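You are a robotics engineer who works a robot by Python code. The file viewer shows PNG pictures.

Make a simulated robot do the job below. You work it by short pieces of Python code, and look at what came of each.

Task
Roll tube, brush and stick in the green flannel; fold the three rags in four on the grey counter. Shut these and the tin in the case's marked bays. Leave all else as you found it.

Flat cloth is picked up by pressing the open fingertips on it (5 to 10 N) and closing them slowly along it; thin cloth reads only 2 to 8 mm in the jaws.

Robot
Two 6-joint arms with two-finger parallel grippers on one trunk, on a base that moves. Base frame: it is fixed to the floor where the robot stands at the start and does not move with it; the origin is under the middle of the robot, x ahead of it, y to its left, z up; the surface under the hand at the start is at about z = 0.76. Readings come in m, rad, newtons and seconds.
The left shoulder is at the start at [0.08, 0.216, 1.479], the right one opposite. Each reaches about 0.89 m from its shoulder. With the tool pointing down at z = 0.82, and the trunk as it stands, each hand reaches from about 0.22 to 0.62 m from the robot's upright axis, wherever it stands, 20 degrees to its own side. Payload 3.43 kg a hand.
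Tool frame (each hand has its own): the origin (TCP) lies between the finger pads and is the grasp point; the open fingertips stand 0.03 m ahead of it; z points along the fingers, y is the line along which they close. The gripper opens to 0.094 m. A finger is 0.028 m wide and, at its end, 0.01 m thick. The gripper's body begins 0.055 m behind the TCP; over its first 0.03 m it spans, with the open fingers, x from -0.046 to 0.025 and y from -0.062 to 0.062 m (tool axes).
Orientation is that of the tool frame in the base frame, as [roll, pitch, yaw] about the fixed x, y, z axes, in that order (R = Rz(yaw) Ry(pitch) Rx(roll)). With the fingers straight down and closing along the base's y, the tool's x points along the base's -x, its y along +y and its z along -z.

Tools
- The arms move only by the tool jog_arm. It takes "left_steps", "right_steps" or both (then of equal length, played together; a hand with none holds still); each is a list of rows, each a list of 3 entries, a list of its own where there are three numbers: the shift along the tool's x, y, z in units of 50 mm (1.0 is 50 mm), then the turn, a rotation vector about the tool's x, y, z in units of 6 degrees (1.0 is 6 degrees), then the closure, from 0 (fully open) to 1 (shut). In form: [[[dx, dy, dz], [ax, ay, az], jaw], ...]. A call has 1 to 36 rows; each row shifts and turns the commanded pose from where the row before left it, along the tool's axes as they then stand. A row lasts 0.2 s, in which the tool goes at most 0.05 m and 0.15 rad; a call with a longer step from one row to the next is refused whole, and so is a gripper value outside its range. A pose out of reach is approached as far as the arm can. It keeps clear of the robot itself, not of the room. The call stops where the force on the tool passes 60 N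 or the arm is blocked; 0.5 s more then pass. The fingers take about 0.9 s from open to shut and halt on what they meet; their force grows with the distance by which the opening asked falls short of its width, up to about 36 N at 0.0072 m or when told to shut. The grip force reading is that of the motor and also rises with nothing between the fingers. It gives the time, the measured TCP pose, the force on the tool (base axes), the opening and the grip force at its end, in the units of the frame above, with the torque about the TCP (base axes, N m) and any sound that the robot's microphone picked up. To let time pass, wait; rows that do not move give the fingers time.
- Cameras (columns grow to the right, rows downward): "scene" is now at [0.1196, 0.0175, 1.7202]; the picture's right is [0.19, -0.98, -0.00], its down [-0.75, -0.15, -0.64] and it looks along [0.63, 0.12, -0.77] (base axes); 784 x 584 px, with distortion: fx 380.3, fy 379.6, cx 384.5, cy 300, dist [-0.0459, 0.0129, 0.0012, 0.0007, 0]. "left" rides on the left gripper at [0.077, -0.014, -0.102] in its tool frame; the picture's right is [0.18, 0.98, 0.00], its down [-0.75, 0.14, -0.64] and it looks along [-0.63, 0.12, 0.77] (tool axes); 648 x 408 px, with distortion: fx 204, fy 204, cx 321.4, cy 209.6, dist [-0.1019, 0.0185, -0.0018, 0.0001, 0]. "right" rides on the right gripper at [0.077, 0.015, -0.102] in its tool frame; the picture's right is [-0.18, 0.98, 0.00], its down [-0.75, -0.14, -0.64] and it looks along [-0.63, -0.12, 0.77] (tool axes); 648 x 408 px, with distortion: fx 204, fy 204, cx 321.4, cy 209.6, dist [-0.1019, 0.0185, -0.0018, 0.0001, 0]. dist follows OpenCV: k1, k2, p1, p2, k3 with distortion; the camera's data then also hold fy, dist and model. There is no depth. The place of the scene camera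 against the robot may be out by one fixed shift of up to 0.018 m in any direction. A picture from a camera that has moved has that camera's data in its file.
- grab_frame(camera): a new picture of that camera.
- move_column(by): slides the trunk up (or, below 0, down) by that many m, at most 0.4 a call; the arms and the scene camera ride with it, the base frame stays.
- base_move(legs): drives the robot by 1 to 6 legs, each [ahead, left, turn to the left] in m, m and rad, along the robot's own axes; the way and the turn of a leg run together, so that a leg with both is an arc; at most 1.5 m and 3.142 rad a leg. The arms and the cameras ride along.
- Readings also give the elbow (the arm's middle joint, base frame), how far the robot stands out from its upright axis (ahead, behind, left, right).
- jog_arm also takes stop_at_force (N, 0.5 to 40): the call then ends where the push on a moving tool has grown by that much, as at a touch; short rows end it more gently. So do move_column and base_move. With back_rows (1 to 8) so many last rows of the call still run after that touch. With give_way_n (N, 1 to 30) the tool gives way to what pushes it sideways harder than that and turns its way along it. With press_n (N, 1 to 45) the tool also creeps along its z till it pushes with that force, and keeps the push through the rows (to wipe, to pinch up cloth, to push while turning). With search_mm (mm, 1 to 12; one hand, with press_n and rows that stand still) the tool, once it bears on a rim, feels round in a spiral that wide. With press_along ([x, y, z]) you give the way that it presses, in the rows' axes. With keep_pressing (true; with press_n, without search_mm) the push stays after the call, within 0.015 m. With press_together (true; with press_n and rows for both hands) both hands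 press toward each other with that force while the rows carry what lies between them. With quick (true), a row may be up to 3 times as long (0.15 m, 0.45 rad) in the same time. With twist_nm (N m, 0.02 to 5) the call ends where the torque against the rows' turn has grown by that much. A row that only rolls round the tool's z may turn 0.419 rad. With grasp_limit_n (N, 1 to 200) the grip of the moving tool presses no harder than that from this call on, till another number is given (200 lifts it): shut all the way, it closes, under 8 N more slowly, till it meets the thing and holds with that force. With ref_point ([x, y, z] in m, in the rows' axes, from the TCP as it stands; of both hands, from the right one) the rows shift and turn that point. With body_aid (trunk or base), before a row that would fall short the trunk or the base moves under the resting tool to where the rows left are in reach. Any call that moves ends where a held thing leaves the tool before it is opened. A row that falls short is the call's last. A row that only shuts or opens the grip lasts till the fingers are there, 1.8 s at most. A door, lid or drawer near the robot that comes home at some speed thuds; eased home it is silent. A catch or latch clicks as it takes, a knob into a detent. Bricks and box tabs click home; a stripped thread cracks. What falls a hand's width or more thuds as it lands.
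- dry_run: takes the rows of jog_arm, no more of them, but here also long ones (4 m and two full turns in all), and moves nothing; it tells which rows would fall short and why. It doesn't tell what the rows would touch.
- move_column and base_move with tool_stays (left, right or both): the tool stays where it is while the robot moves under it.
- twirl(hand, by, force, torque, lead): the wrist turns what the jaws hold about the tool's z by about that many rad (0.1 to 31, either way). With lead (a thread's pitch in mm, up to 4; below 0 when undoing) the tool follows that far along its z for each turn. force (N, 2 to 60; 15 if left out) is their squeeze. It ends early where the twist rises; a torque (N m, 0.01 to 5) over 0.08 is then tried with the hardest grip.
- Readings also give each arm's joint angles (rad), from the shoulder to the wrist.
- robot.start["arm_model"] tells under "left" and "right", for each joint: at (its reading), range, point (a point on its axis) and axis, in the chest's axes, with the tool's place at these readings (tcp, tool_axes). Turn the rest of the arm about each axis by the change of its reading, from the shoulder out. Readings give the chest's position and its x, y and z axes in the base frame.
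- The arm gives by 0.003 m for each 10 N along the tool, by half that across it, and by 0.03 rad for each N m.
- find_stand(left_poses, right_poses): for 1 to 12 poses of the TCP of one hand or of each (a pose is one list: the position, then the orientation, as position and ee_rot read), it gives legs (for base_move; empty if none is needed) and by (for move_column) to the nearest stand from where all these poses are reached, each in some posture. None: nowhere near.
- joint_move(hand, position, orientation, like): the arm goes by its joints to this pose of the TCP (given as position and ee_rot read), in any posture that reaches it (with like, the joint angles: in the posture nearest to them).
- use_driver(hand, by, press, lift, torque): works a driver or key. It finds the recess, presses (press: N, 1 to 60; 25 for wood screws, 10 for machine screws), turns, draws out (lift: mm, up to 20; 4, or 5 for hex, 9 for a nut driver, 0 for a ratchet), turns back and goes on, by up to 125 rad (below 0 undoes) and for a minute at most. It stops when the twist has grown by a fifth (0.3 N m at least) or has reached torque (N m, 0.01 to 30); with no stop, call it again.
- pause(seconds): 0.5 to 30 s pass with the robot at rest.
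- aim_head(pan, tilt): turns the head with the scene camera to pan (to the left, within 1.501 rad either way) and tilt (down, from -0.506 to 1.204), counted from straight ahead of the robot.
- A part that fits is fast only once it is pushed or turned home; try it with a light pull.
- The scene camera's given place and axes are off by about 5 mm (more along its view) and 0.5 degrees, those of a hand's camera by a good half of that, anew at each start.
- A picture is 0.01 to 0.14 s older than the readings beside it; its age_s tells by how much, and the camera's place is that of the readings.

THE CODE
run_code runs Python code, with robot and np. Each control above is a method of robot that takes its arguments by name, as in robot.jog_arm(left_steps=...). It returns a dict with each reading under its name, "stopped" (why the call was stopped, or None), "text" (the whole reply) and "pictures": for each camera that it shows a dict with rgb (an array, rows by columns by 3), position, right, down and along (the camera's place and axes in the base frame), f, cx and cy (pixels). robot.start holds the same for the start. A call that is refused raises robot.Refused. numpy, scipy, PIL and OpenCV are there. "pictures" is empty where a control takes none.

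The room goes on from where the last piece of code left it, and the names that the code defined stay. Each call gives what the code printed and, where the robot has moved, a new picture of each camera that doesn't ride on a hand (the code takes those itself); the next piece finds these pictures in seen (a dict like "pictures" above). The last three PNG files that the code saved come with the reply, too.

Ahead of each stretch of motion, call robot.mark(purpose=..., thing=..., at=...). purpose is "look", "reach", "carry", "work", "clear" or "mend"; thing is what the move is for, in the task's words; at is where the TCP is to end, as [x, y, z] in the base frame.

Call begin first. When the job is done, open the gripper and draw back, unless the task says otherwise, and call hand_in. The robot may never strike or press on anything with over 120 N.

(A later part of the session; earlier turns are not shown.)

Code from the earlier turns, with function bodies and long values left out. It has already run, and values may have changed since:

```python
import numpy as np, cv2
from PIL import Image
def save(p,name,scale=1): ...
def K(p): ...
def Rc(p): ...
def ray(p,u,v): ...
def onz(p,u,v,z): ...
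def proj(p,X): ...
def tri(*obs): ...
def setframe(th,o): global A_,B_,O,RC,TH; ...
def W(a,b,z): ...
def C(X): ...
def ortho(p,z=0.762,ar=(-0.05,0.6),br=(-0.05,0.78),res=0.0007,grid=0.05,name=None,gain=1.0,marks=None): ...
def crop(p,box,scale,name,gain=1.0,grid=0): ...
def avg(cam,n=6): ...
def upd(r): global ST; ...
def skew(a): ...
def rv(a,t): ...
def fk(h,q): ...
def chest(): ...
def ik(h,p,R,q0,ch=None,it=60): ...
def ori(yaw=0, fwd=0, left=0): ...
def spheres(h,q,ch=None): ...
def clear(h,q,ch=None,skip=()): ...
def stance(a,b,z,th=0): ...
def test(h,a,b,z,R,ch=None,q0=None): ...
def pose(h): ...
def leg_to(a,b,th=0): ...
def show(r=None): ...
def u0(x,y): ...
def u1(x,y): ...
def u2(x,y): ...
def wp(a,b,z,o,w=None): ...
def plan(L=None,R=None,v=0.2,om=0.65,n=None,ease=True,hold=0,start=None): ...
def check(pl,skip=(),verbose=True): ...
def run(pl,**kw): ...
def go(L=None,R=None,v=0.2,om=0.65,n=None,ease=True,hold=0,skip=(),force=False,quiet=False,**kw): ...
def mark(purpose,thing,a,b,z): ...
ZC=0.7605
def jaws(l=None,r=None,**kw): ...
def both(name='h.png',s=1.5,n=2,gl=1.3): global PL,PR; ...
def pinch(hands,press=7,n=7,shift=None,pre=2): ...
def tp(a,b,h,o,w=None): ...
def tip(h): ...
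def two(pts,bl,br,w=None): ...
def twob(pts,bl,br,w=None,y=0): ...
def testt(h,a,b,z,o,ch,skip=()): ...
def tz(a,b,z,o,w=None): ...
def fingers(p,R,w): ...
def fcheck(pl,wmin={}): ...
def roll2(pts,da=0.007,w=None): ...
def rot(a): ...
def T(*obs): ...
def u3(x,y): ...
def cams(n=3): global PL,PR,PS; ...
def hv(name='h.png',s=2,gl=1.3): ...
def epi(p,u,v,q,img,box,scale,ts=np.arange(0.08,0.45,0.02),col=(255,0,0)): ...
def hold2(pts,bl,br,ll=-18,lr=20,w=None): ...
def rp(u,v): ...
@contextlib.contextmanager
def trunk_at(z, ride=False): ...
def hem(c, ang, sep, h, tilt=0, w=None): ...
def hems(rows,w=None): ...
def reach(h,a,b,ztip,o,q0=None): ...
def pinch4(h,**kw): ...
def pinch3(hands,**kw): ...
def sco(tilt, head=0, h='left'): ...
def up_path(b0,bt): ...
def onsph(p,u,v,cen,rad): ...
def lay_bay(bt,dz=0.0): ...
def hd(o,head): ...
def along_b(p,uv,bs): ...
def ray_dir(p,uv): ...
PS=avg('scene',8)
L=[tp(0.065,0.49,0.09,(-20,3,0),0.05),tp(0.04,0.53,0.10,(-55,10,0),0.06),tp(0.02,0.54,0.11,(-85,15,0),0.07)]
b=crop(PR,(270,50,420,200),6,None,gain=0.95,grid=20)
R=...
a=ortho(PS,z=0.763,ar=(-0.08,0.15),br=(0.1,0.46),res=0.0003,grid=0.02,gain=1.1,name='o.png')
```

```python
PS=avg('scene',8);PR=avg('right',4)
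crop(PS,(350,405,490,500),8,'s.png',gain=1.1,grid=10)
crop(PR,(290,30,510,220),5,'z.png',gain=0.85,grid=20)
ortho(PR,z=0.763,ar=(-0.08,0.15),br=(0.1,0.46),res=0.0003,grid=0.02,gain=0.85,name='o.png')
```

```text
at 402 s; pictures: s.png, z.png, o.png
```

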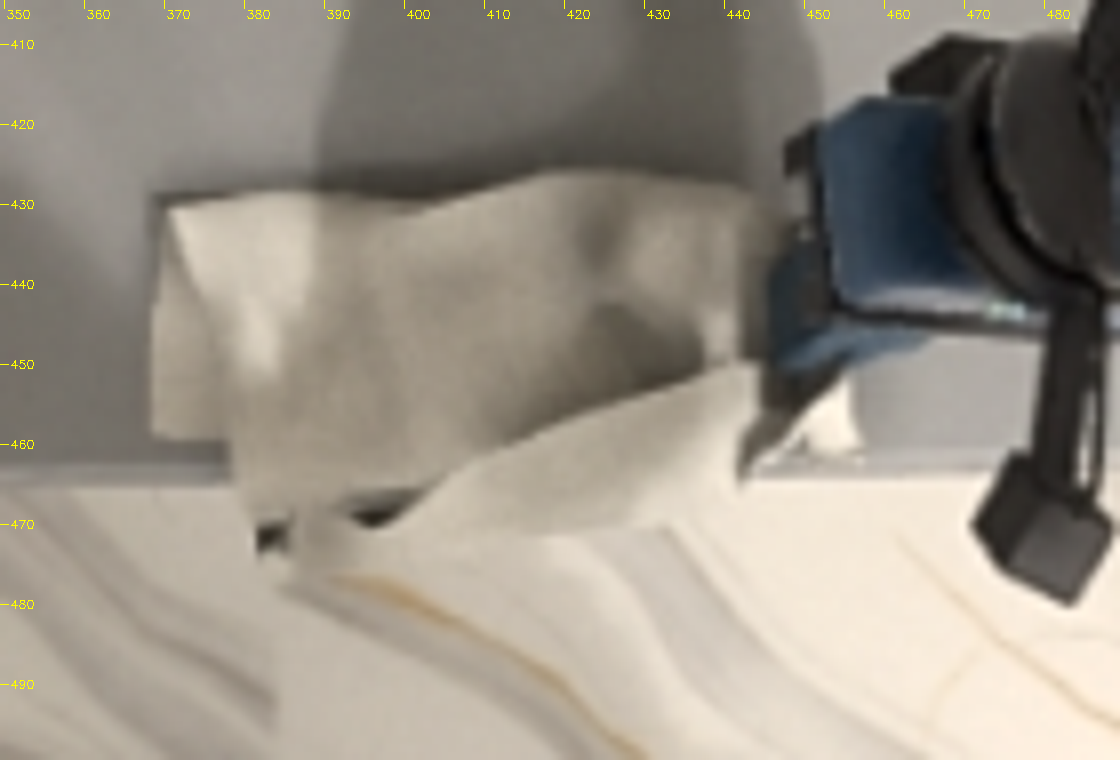

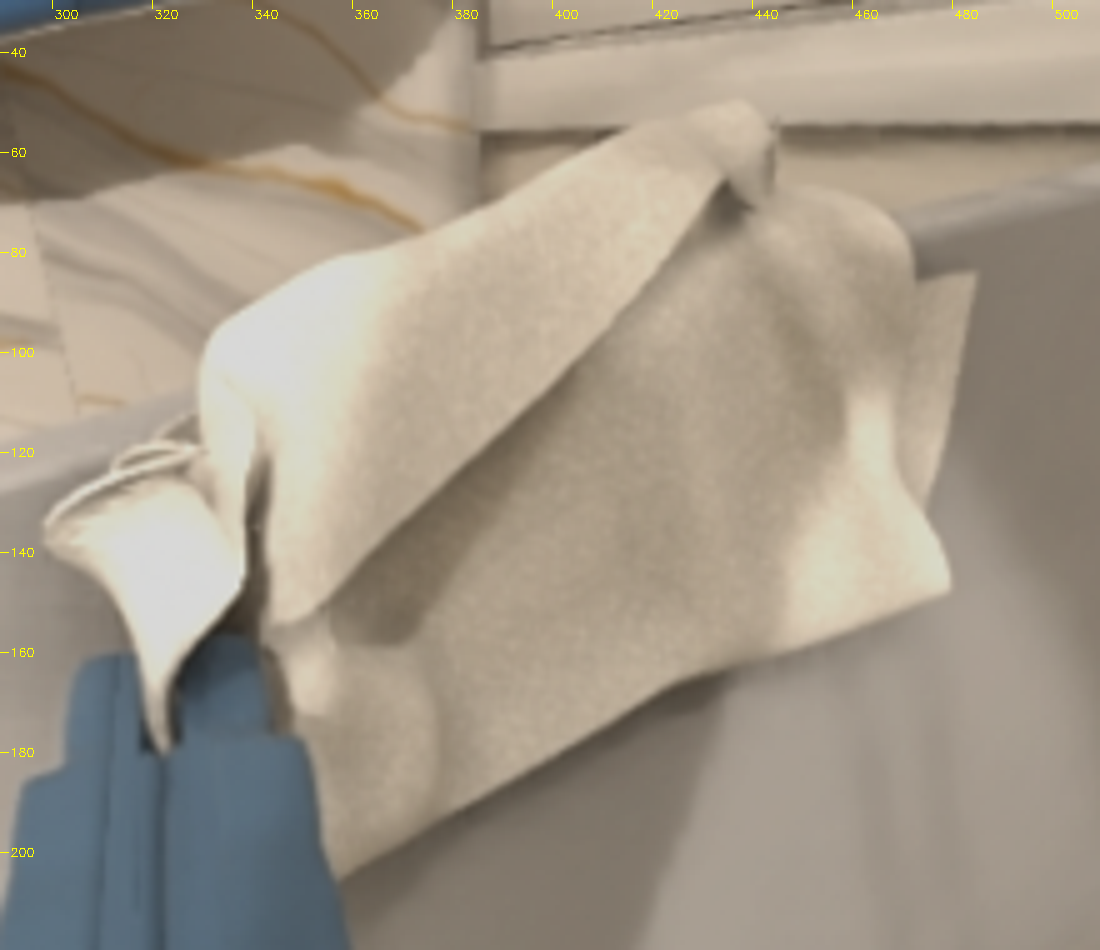

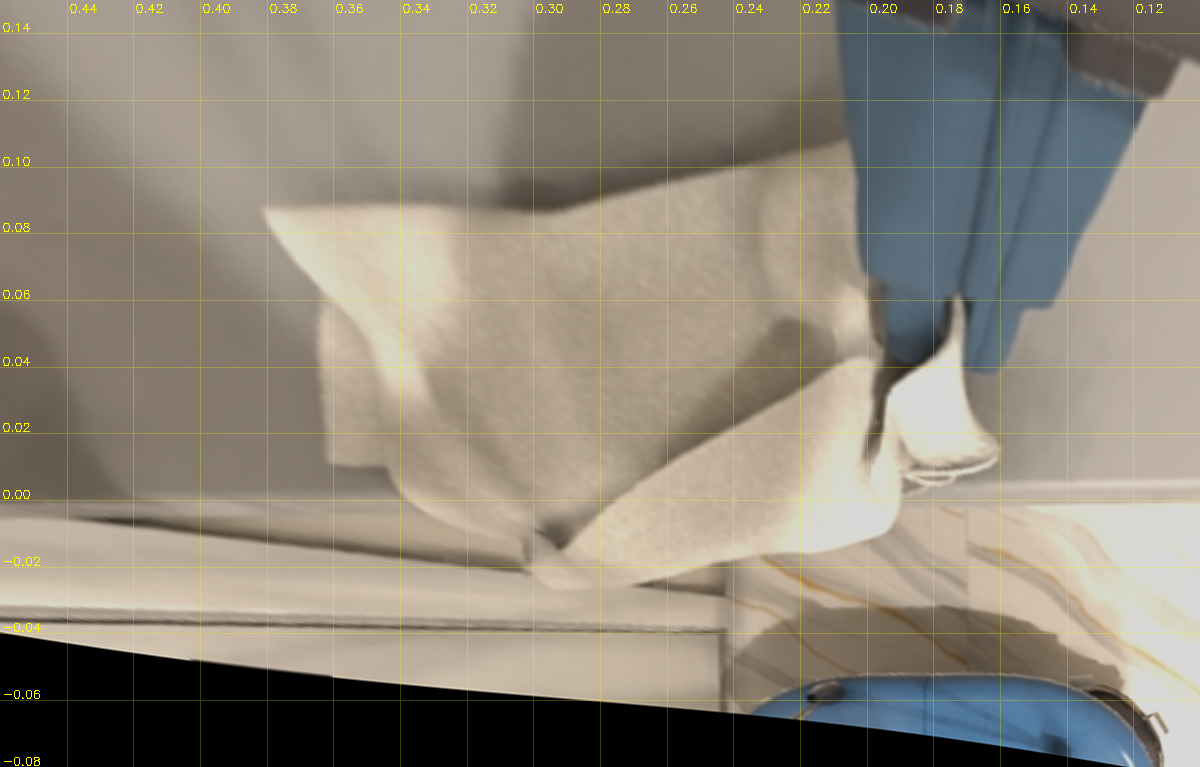

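```python
mark('mend','white rag',0.125,0.345,ZC+0.06)
R1=[tp(0.05,0.185,0.11,(0,3,10)),tp(0.09,0.17,0.205,(0,8,3)),tp(0.118,0.13,0.245,(0,10,-3))]
R2=[tp(0.122,0.145,0.20,(0,6,-10)),tp(0.125,0.215,0.13,(0,2,-20)),tp(0.125,0.29,0.066,(0,0,-25)),tp(0.125,0.34,0.032,(0,0,-25))]
pl=plan(None,R1+R2,0.13,0.55,None,True,0); check(pl,())
go(R=R1,v=0.15,om=0.55)
cams(2)
hv('h.png')
crop(PS,(380,330,600,490),5,'s.png',gain=1.1)
```

```text
right rows 23 ikerr 0.0247@23 clear (0.034, 'fore-shelf', 17) dq 0.46 qend [-0.73  0.74  0.11 -0.33 -1.16  0.92]
arm-arm (0.054, 'body', 'fore', 23)
right rows 9 ikerr 0.0000@2 clear (0.051, 'body-shelf', 9) dq 0.12 qend [-0.12 -0.04  2.03 -0.08 -1.83  0.1 ]
arm-arm (0.262, 'body', 'body', 4)
t=404.0 stopped=None
 left C=[0.012  0.5395 0.8992] w=0.0710 gf=0.0 F=[1.2 1.4 0.4]
 right C=[0.1135 0.1327 1.035 ] w=0.0035 gf=14.5 F=[-2.7 -0.3 -2.2]
 chest [-0.327  0.316  1.503]
 right joints allow a turn about the tool's z of: [2.793, -2.967]
at 404 s; pictures: scene, h.png, s.png
```

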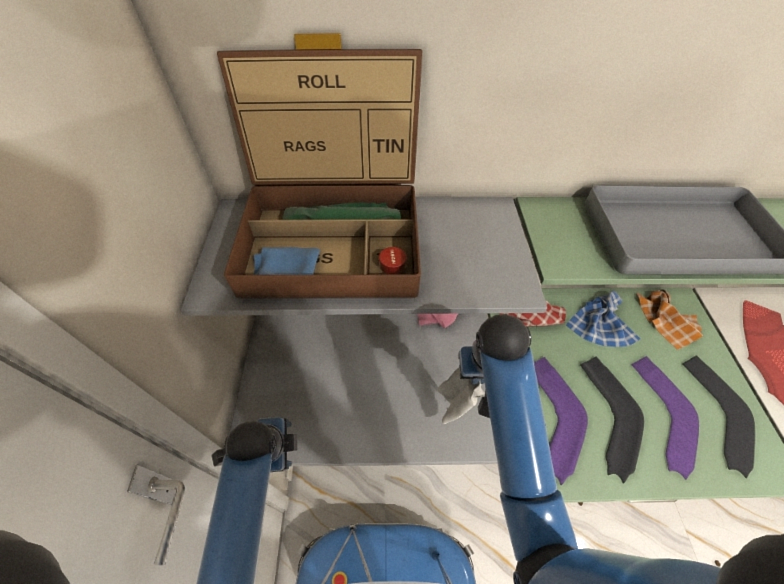

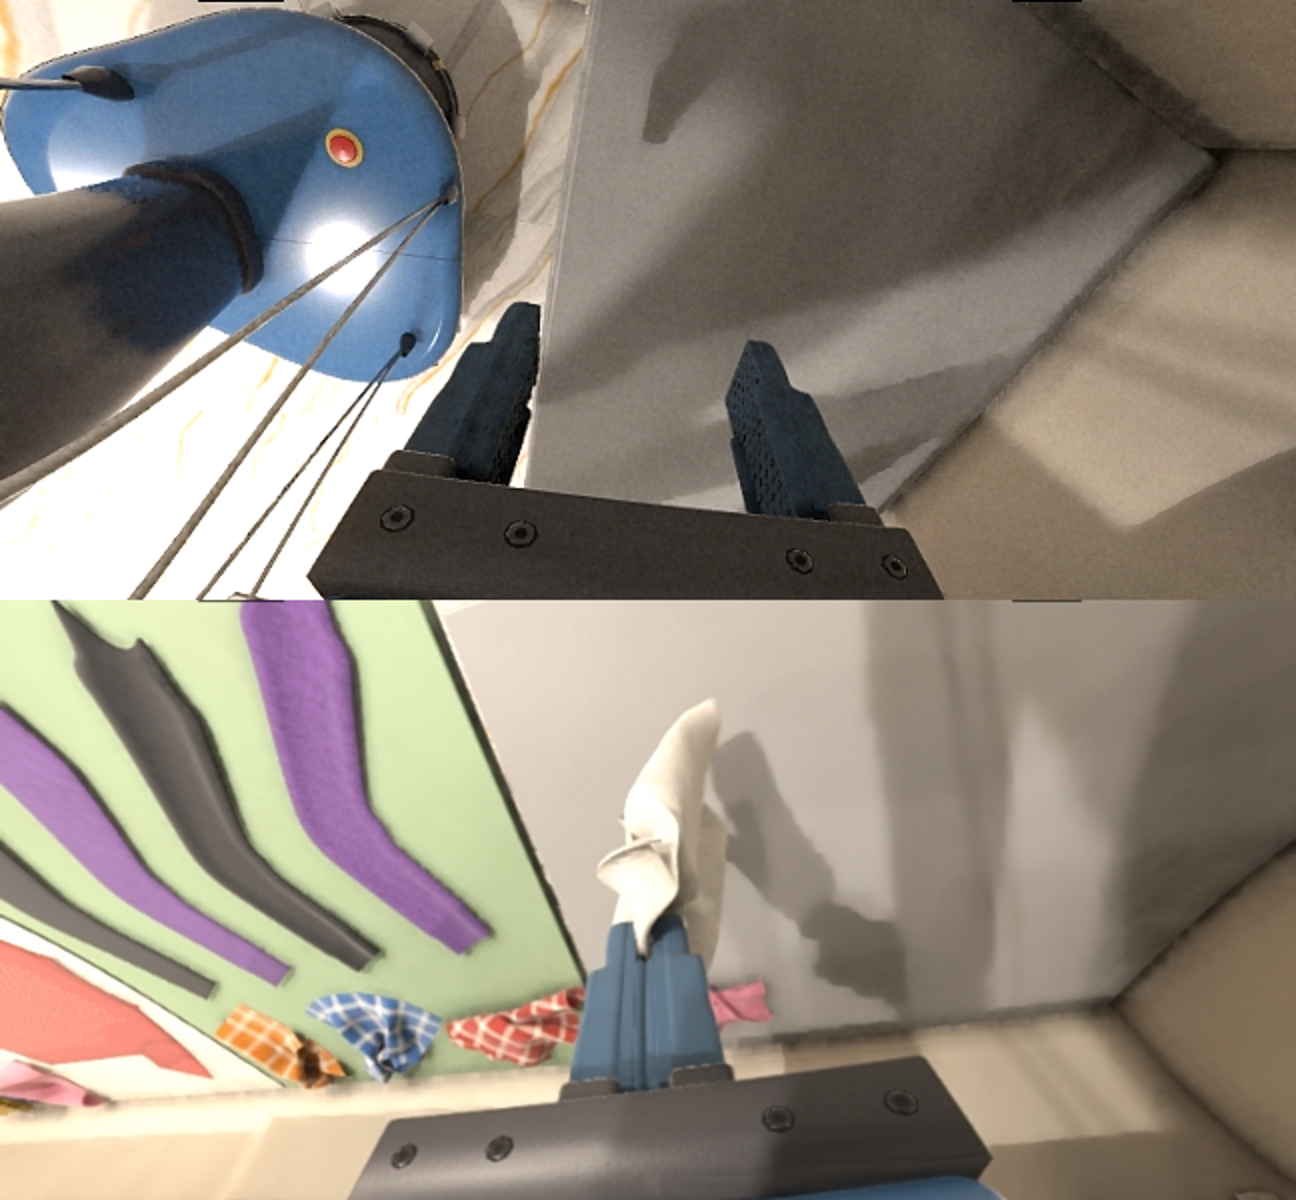

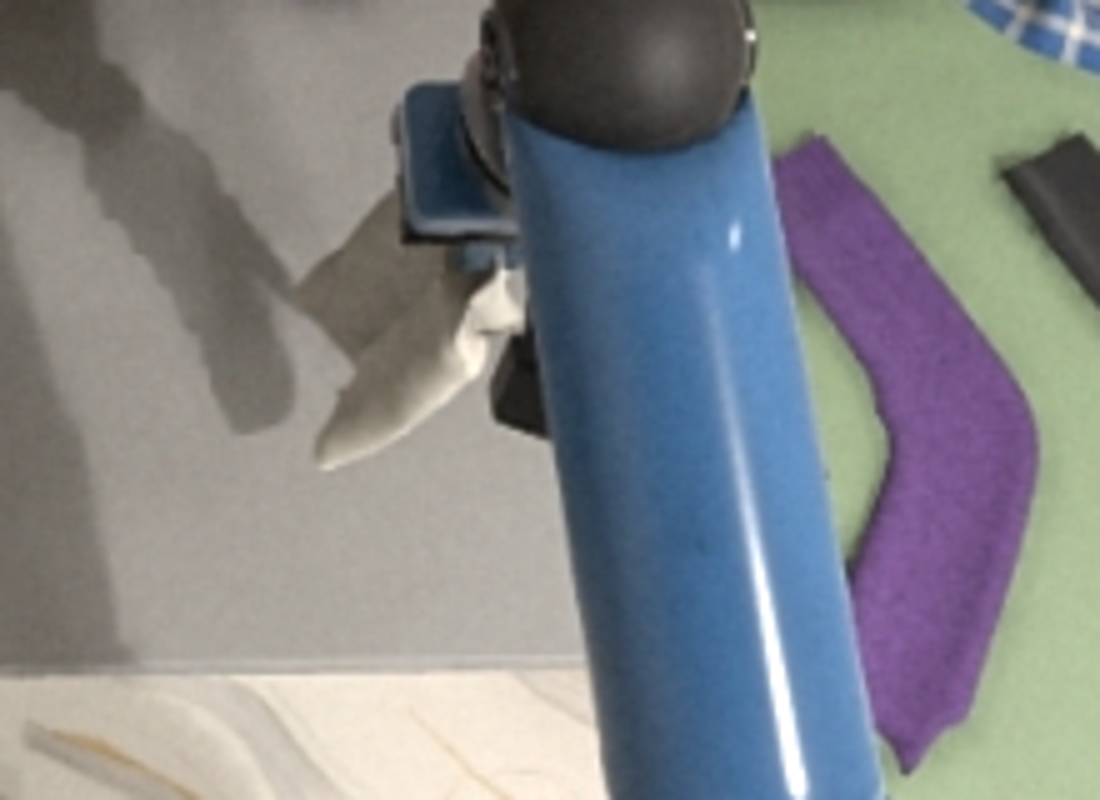

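```python
R2=[tp(0.12,0.14,0.205,(0,8,-8)),tp(0.12,0.205,0.135,(0,5,-14)),tp(0.118,0.275,0.068,(0,5,-15)),tp(0.116,0.325,0.032,(0,5,-15))]
pl=plan(None,R2,0.13,0.55,None,True,0); ok=check(pl,())
print(ok)
if ok:
    go(R=R2,v=0.12,om=0.55)
    cams(3)
    hv('h.png')
    ortho(PR,z=0.763,ar=(-0.03,0.22),br=(0.06,0.42),res=0.0003,grid=0.02,gain=0.85,name='o.png')
```

```text
right rows 13 ikerr 0.0000@12 clear (0.048, 'body-shelf', 1) dq 0.14 qend [-0.69  0.38  0.77 -0.27 -1.26  0.78]
arm-arm (0.079, 'body', 'fore', 13)
True
right rows 14 ikerr 0.0000@13 clear (0.048, 'body-shelf', 1) dq 0.13 qend [-0.69  0.38  0.77 -0.27 -1.26  0.78]
arm-arm (0.079, 'body', 'fore', 14)
t=409.6 stopped=None
 left C=[0.0119 0.5397 0.8992] w=0.0710 gf=0.0 F=[1.2 1.5 0.4]
 right C=[0.1125 0.3328 0.8203] w=0.0035 gf=14.4 F=[-1.8  0.6 -2.2]
 chest [-0.328  0.317  1.503]
 right joints allow a turn about the tool's z of: [2.094, -3.665]
at 410 s; pictures: scene, h.png, o.png
```

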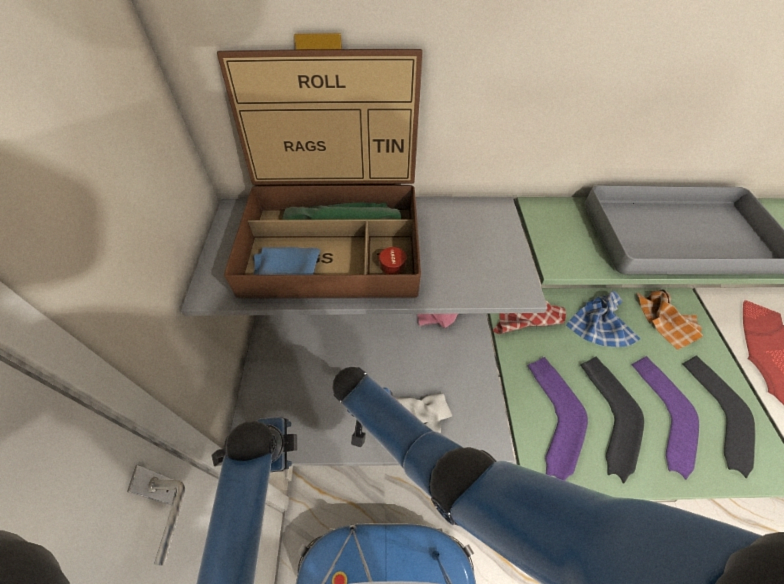

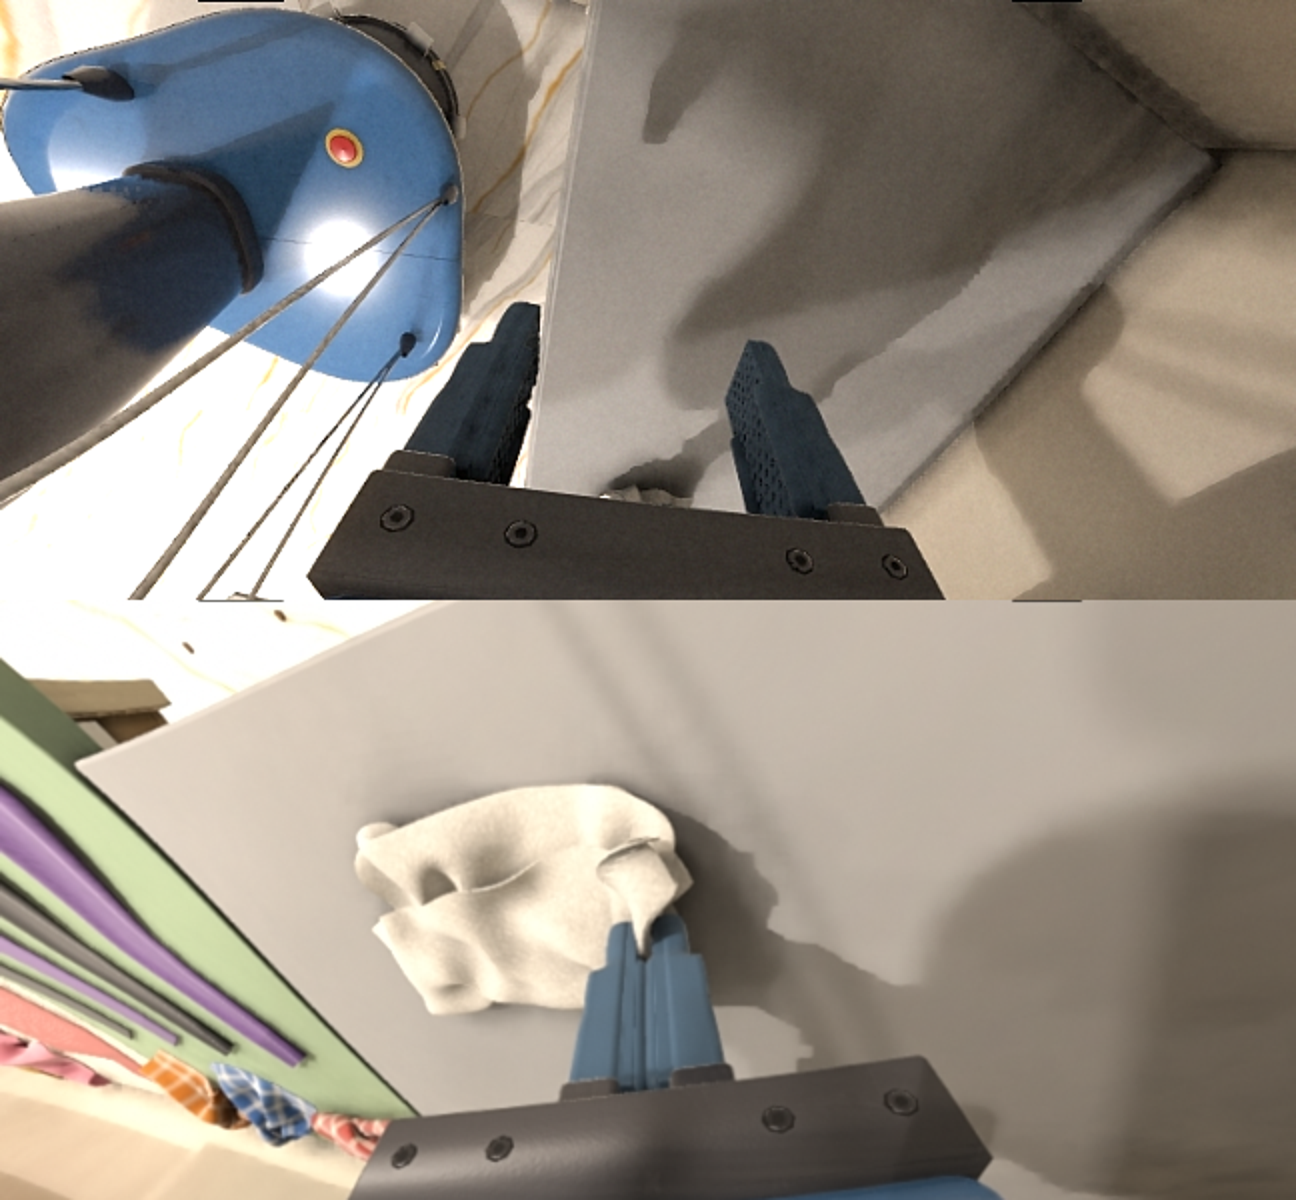

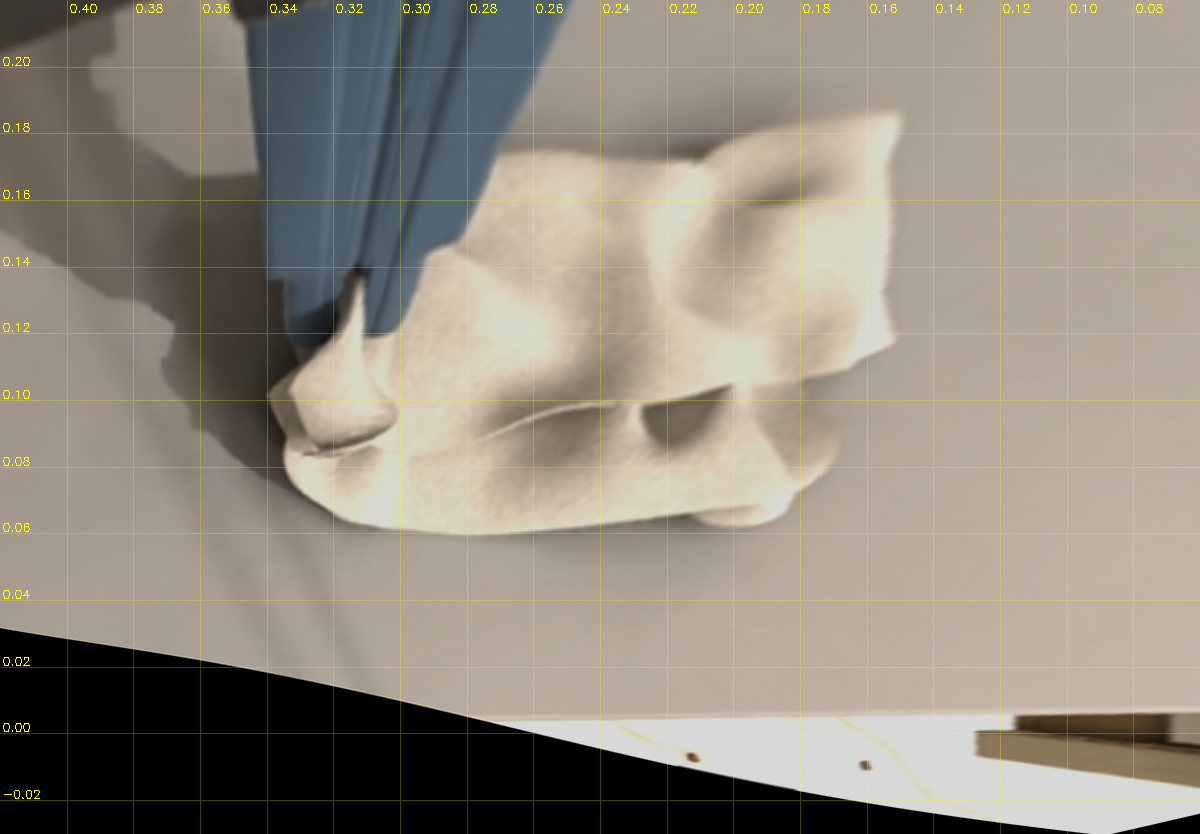

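```python
jaws(r=0.03)
R=[tp(0.114,0.335,0.065,(0,5,-12),0.034),tp(0.11,0.26,0.10,(0,3,-5),0.034),tp(0.11,0.19,0.085,(0,0,0),0.034)]
mark('mend','white rag',0.11,0.19,ZC+0.115)
go(R=R,v=0.15)
cams(3)
ortho(PR,z=0.763,ar=(-0.03,0.22),br=(0.06,0.42),res=0.0003,grid=0.02,gain=0.85,name='o.png')
crop(PR,(250,40,560,240),4,'z.png',gain=0.85,grid=20)
crop(PS,(340,360,500,470),7,'s.png',gain=1.1,grid=10)
```

```text
right rows 8 ikerr 0.0001@2 clear (0.046, 'fore-shelf', 7) dq 0.17 qend [-0.24  0.05  1.44  0.   -1.49  0.24]
arm-arm (0.078, 'body', 'fore', 0)
t=412.4 stopped=None
 left C=[0.0119 0.5396 0.8992] w=0.0710 gf=0.1 F=[1.1 1.1 2.3]
 right C=[0.1092 0.1897 0.8757] w=0.0345 gf=0.0 F=[-2.9 -0.5 -1.6]
 chest [-0.328  0.317  1.503]
 right joints allow a turn about the tool's z of: [2.618, -3.142]
at 412 s; pictures: scene, o.png, z.png, s.png
```

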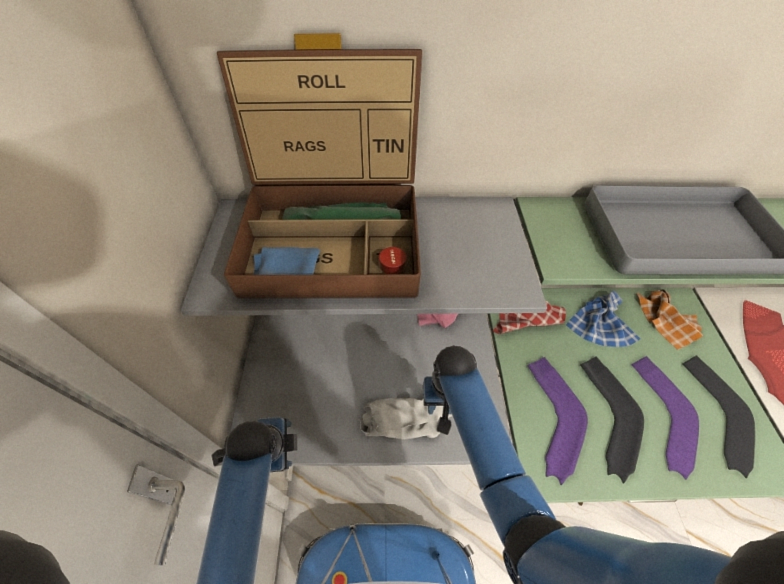

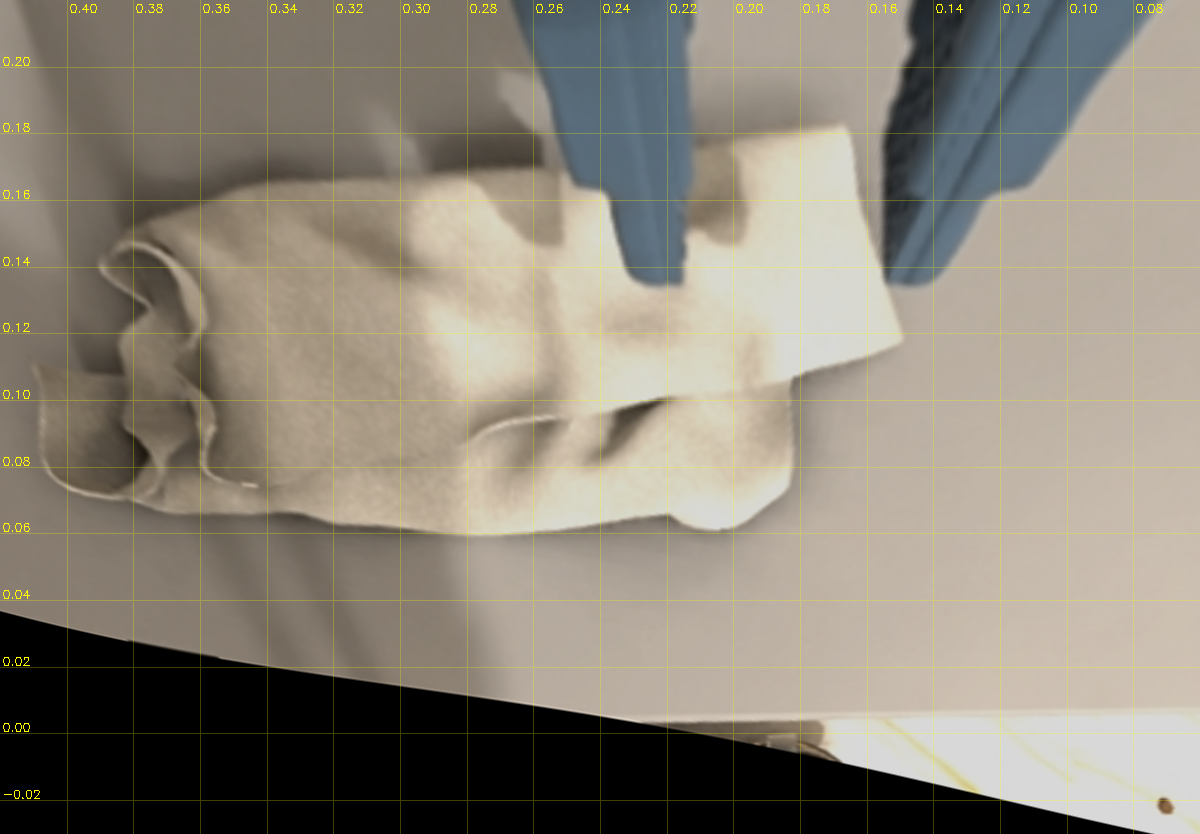

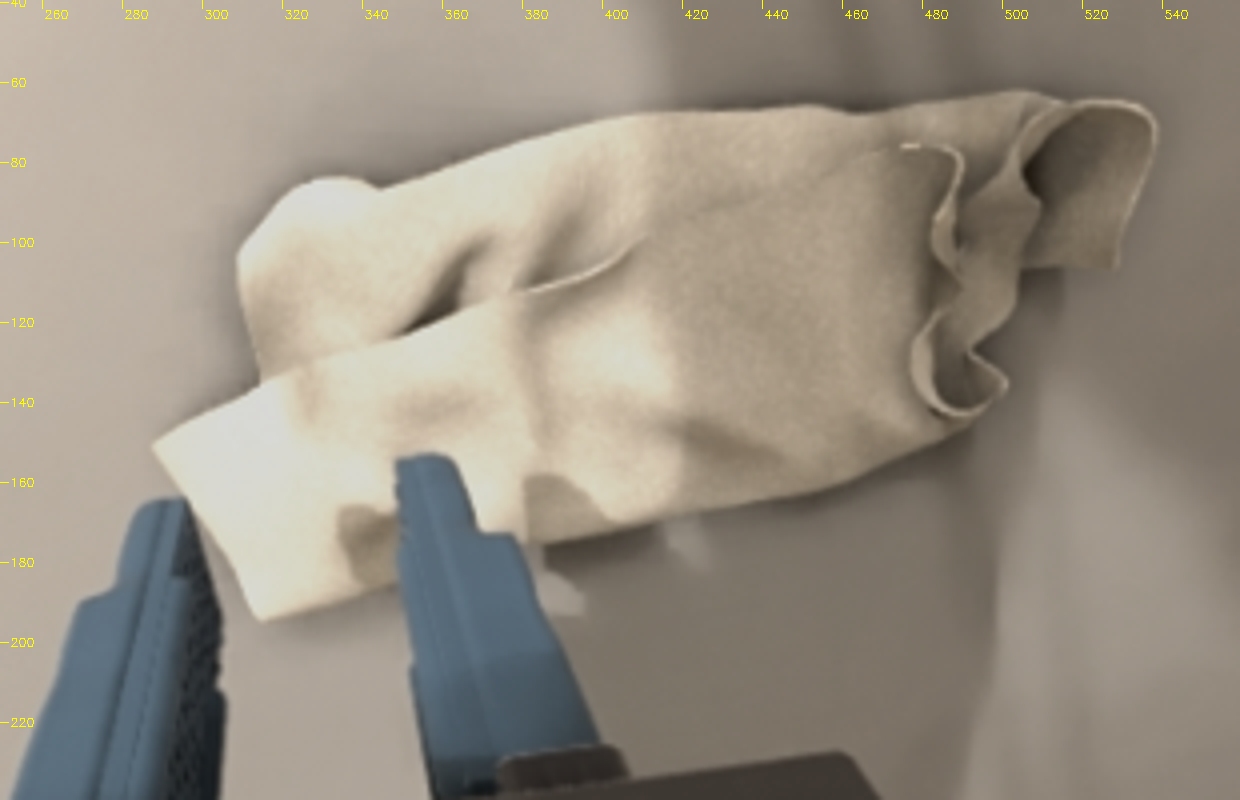

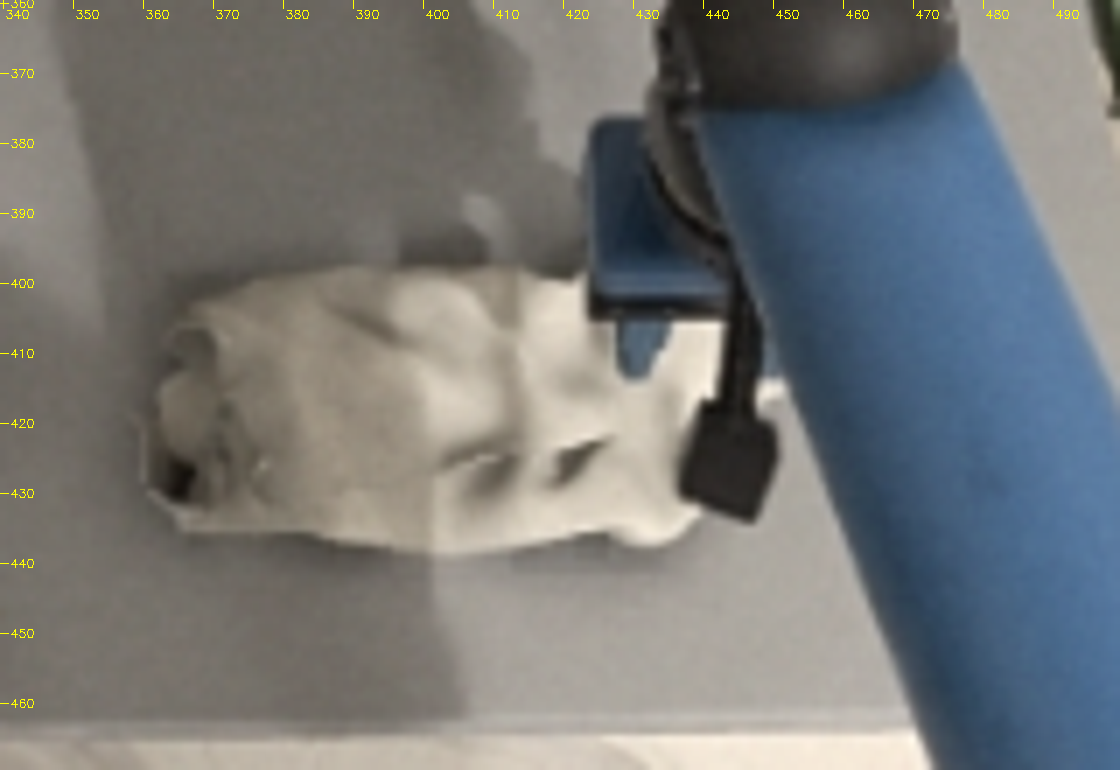

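```python
mark('reach','white rag',0.134,0.156,ZC+0.031)
go(R=[tp(0.122,0.17,0.06,(50,0,0),0.03),tp(0.133,0.155,0.028,(100,0,0),0.028)],v=0.15,om=0.7)
cams(3)
ortho(PR,z=0.762,ar=(0.04,0.22),br=(0.10,0.30),res=0.0002,grid=0.02,gain=0.85,name='o.png')
crop(PR,(240,90,420,250),6,'z.png',gain=0.85,grid=20)
```

```text
right rows 14 ikerr 0.0001@3 clear (0.044, 'fore-shelf', 3) dq 0.15 qend [-0.14  0.15  1.13 -0.   -1.28 -1.6 ]
arm-arm (0.248, 'body', 'body', 0)
t=415.7 stopped=None
 left C=[0.012  0.5396 0.8992] w=0.0710 gf=0.2 F=[1.2 1.1 2.2]
 right C=[0.1335 0.155  0.8185] w=0.0285 gf=0.0 F=[-2.   0.6 -3.6]
 chest [-0.328  0.316  1.503]
 right joints allow a turn about the tool's z of: [4.538, -1.396]
at 416 s; pictures: scene, o.png, z.png
```

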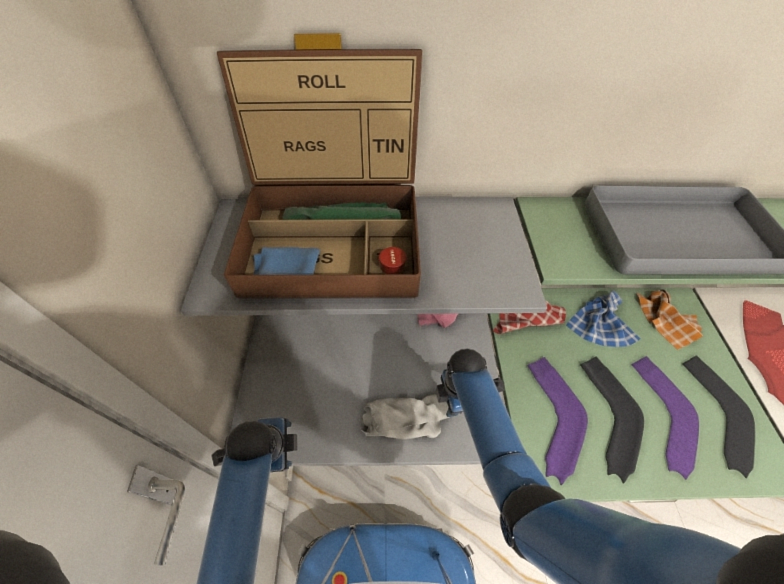

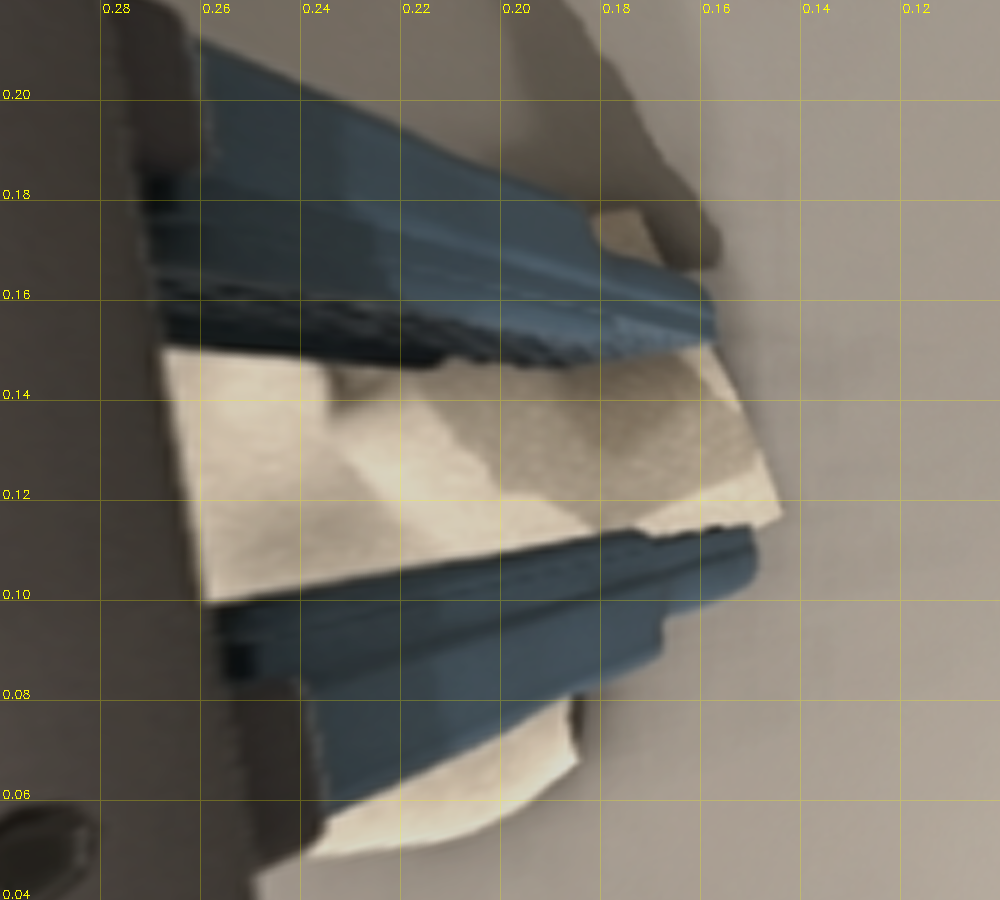

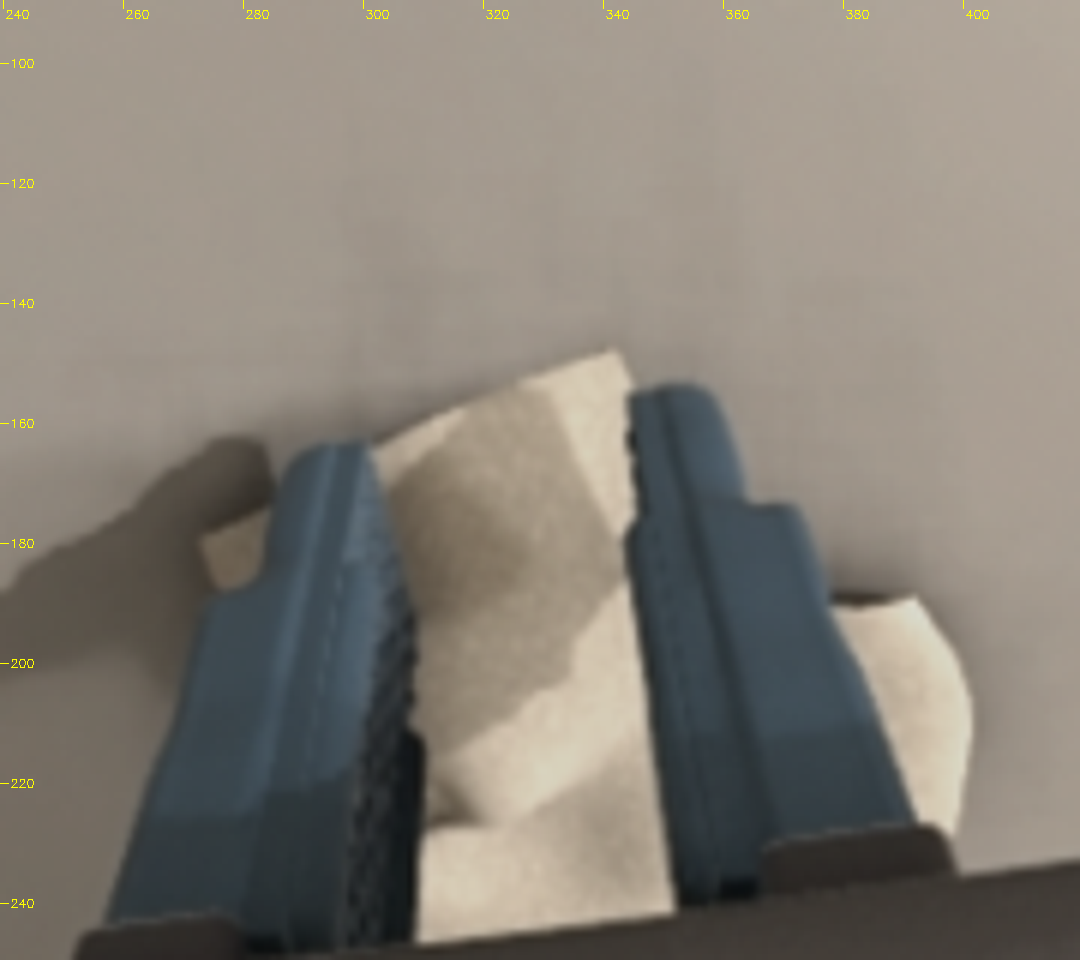

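```python
go(R=[tp(0.1355,0.155,0.002,(102,0,0),0.028)],v=0.08,quiet=True)
mark('work','white rag',0.147,0.157,ZC+0.03)
r=pinch4('right',press=7,n=3,pre=3,wend=0.014,dy=-0.5)
cams(2)
crop(PR,(240,90,420,250),6,'z.png',gain=0.85,grid=20)
print(tip('right'))
```

```text
t=418.7 stopped=None
 left C=[0.0111 0.5396 0.8994] w=0.0710 gf=0.1 F=[0.5 0.7 1.6]
 right C=[0.1475 0.1575 0.7916] w=0.0016 gf=35.7 F=[-4.8 -0.7  7.3]
 chest [-0.329  0.317  1.503]
 right joints allow a turn about the tool's z of: [4.538, -1.222]
[0.1475 0.1575 0.0011]
at 419 s; pictures: scene, z.png
```

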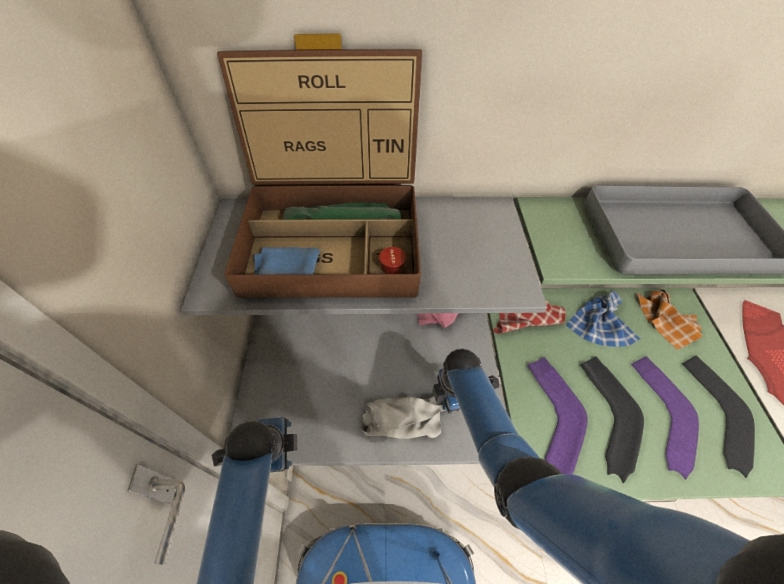

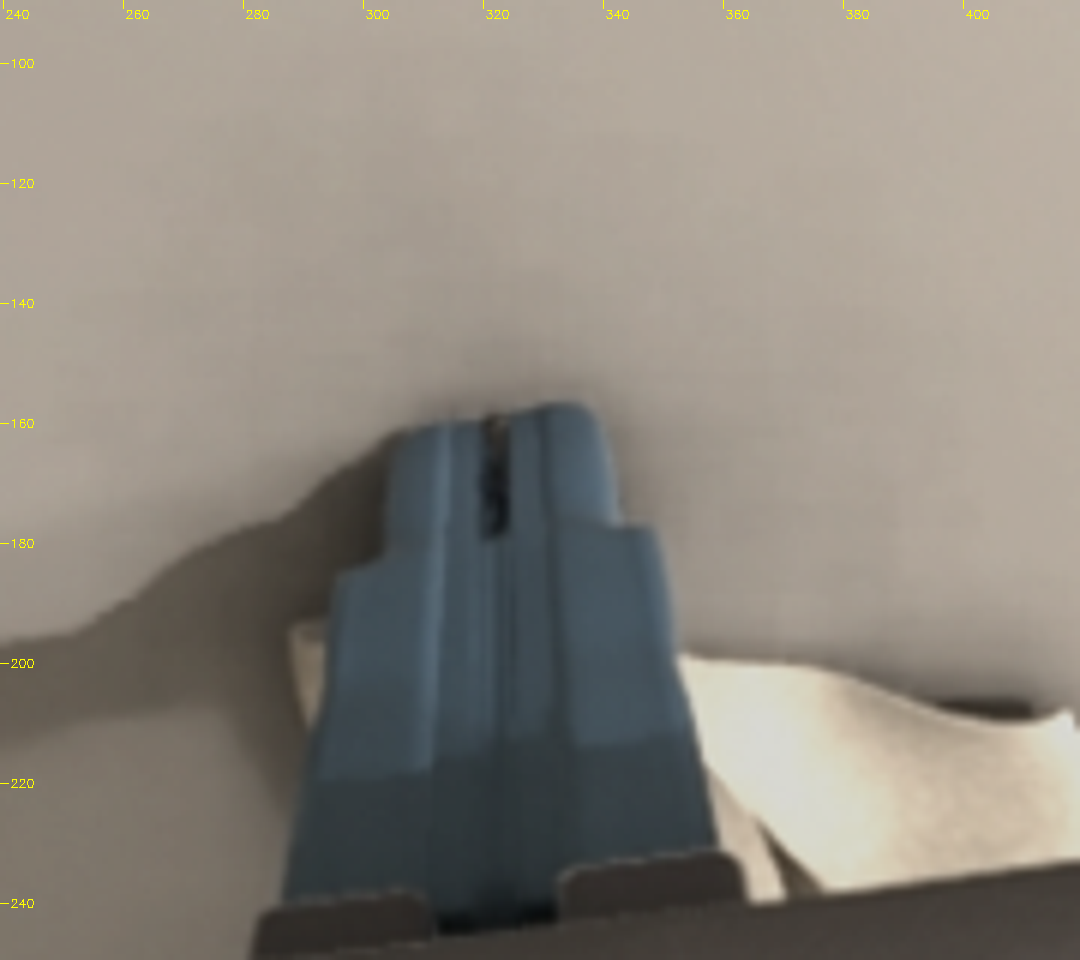

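```python
mark('mend','white rag',0.05,0.22,ZC+0.37)
R=[tp(0.14,0.165,0.04,(100,2,0)),tp(0.10,0.20,0.18,(95,10,0)),tp(0.06,0.22,0.34,(90,20,0))]
L=[tp(0.03,0.50,0.115,(-88,10,-15),0.06),tp(0.04,0.44,0.125,(-90,4,-42),0.05),tp(0.05,0.37,0.135,(-90,0,-66),0.045)]
go(L=L,R=R,v=0.17,om=0.6)
cams(3)
hv('h.png')
crop(PS,(330,330,550,490),5,'s.png',gain=1.1,grid=10)
```

```text
left rows 13 ikerr 0.0000@2 clear (0.024, 'cam-handle', 0) dq 0.12 qend [ 0.17 -0.04  1.25  1.12 -1.57 -1.98]
right rows 13 ikerr 0.0000@4 clear (0.046, 'fore-shelf', 4) dq 0.17 qend [-0.48 -0.12  2.41 -0.17 -1.97 -1.18]
arm-arm (0.228, 'body', 'body', 8)
t=421.7 stopped=None
 left C=[0.0513 0.3972 0.9082] w=0.0466 gf=0.0 F=[1.9 0.2 0.8]
 right C=[0.0492 0.2212 1.1255] w=0.0016 gf=35.7 F=[-0.2  1.8 -4.3]
 chest [-0.328  0.316  1.503]
 left joints allow a turn about the tool's z of: [0.873, -4.887]
 right joints allow a turn about the tool's z of: [4.189, -1.745]
at 422 s; pictures: scene, h.png, s.png
```

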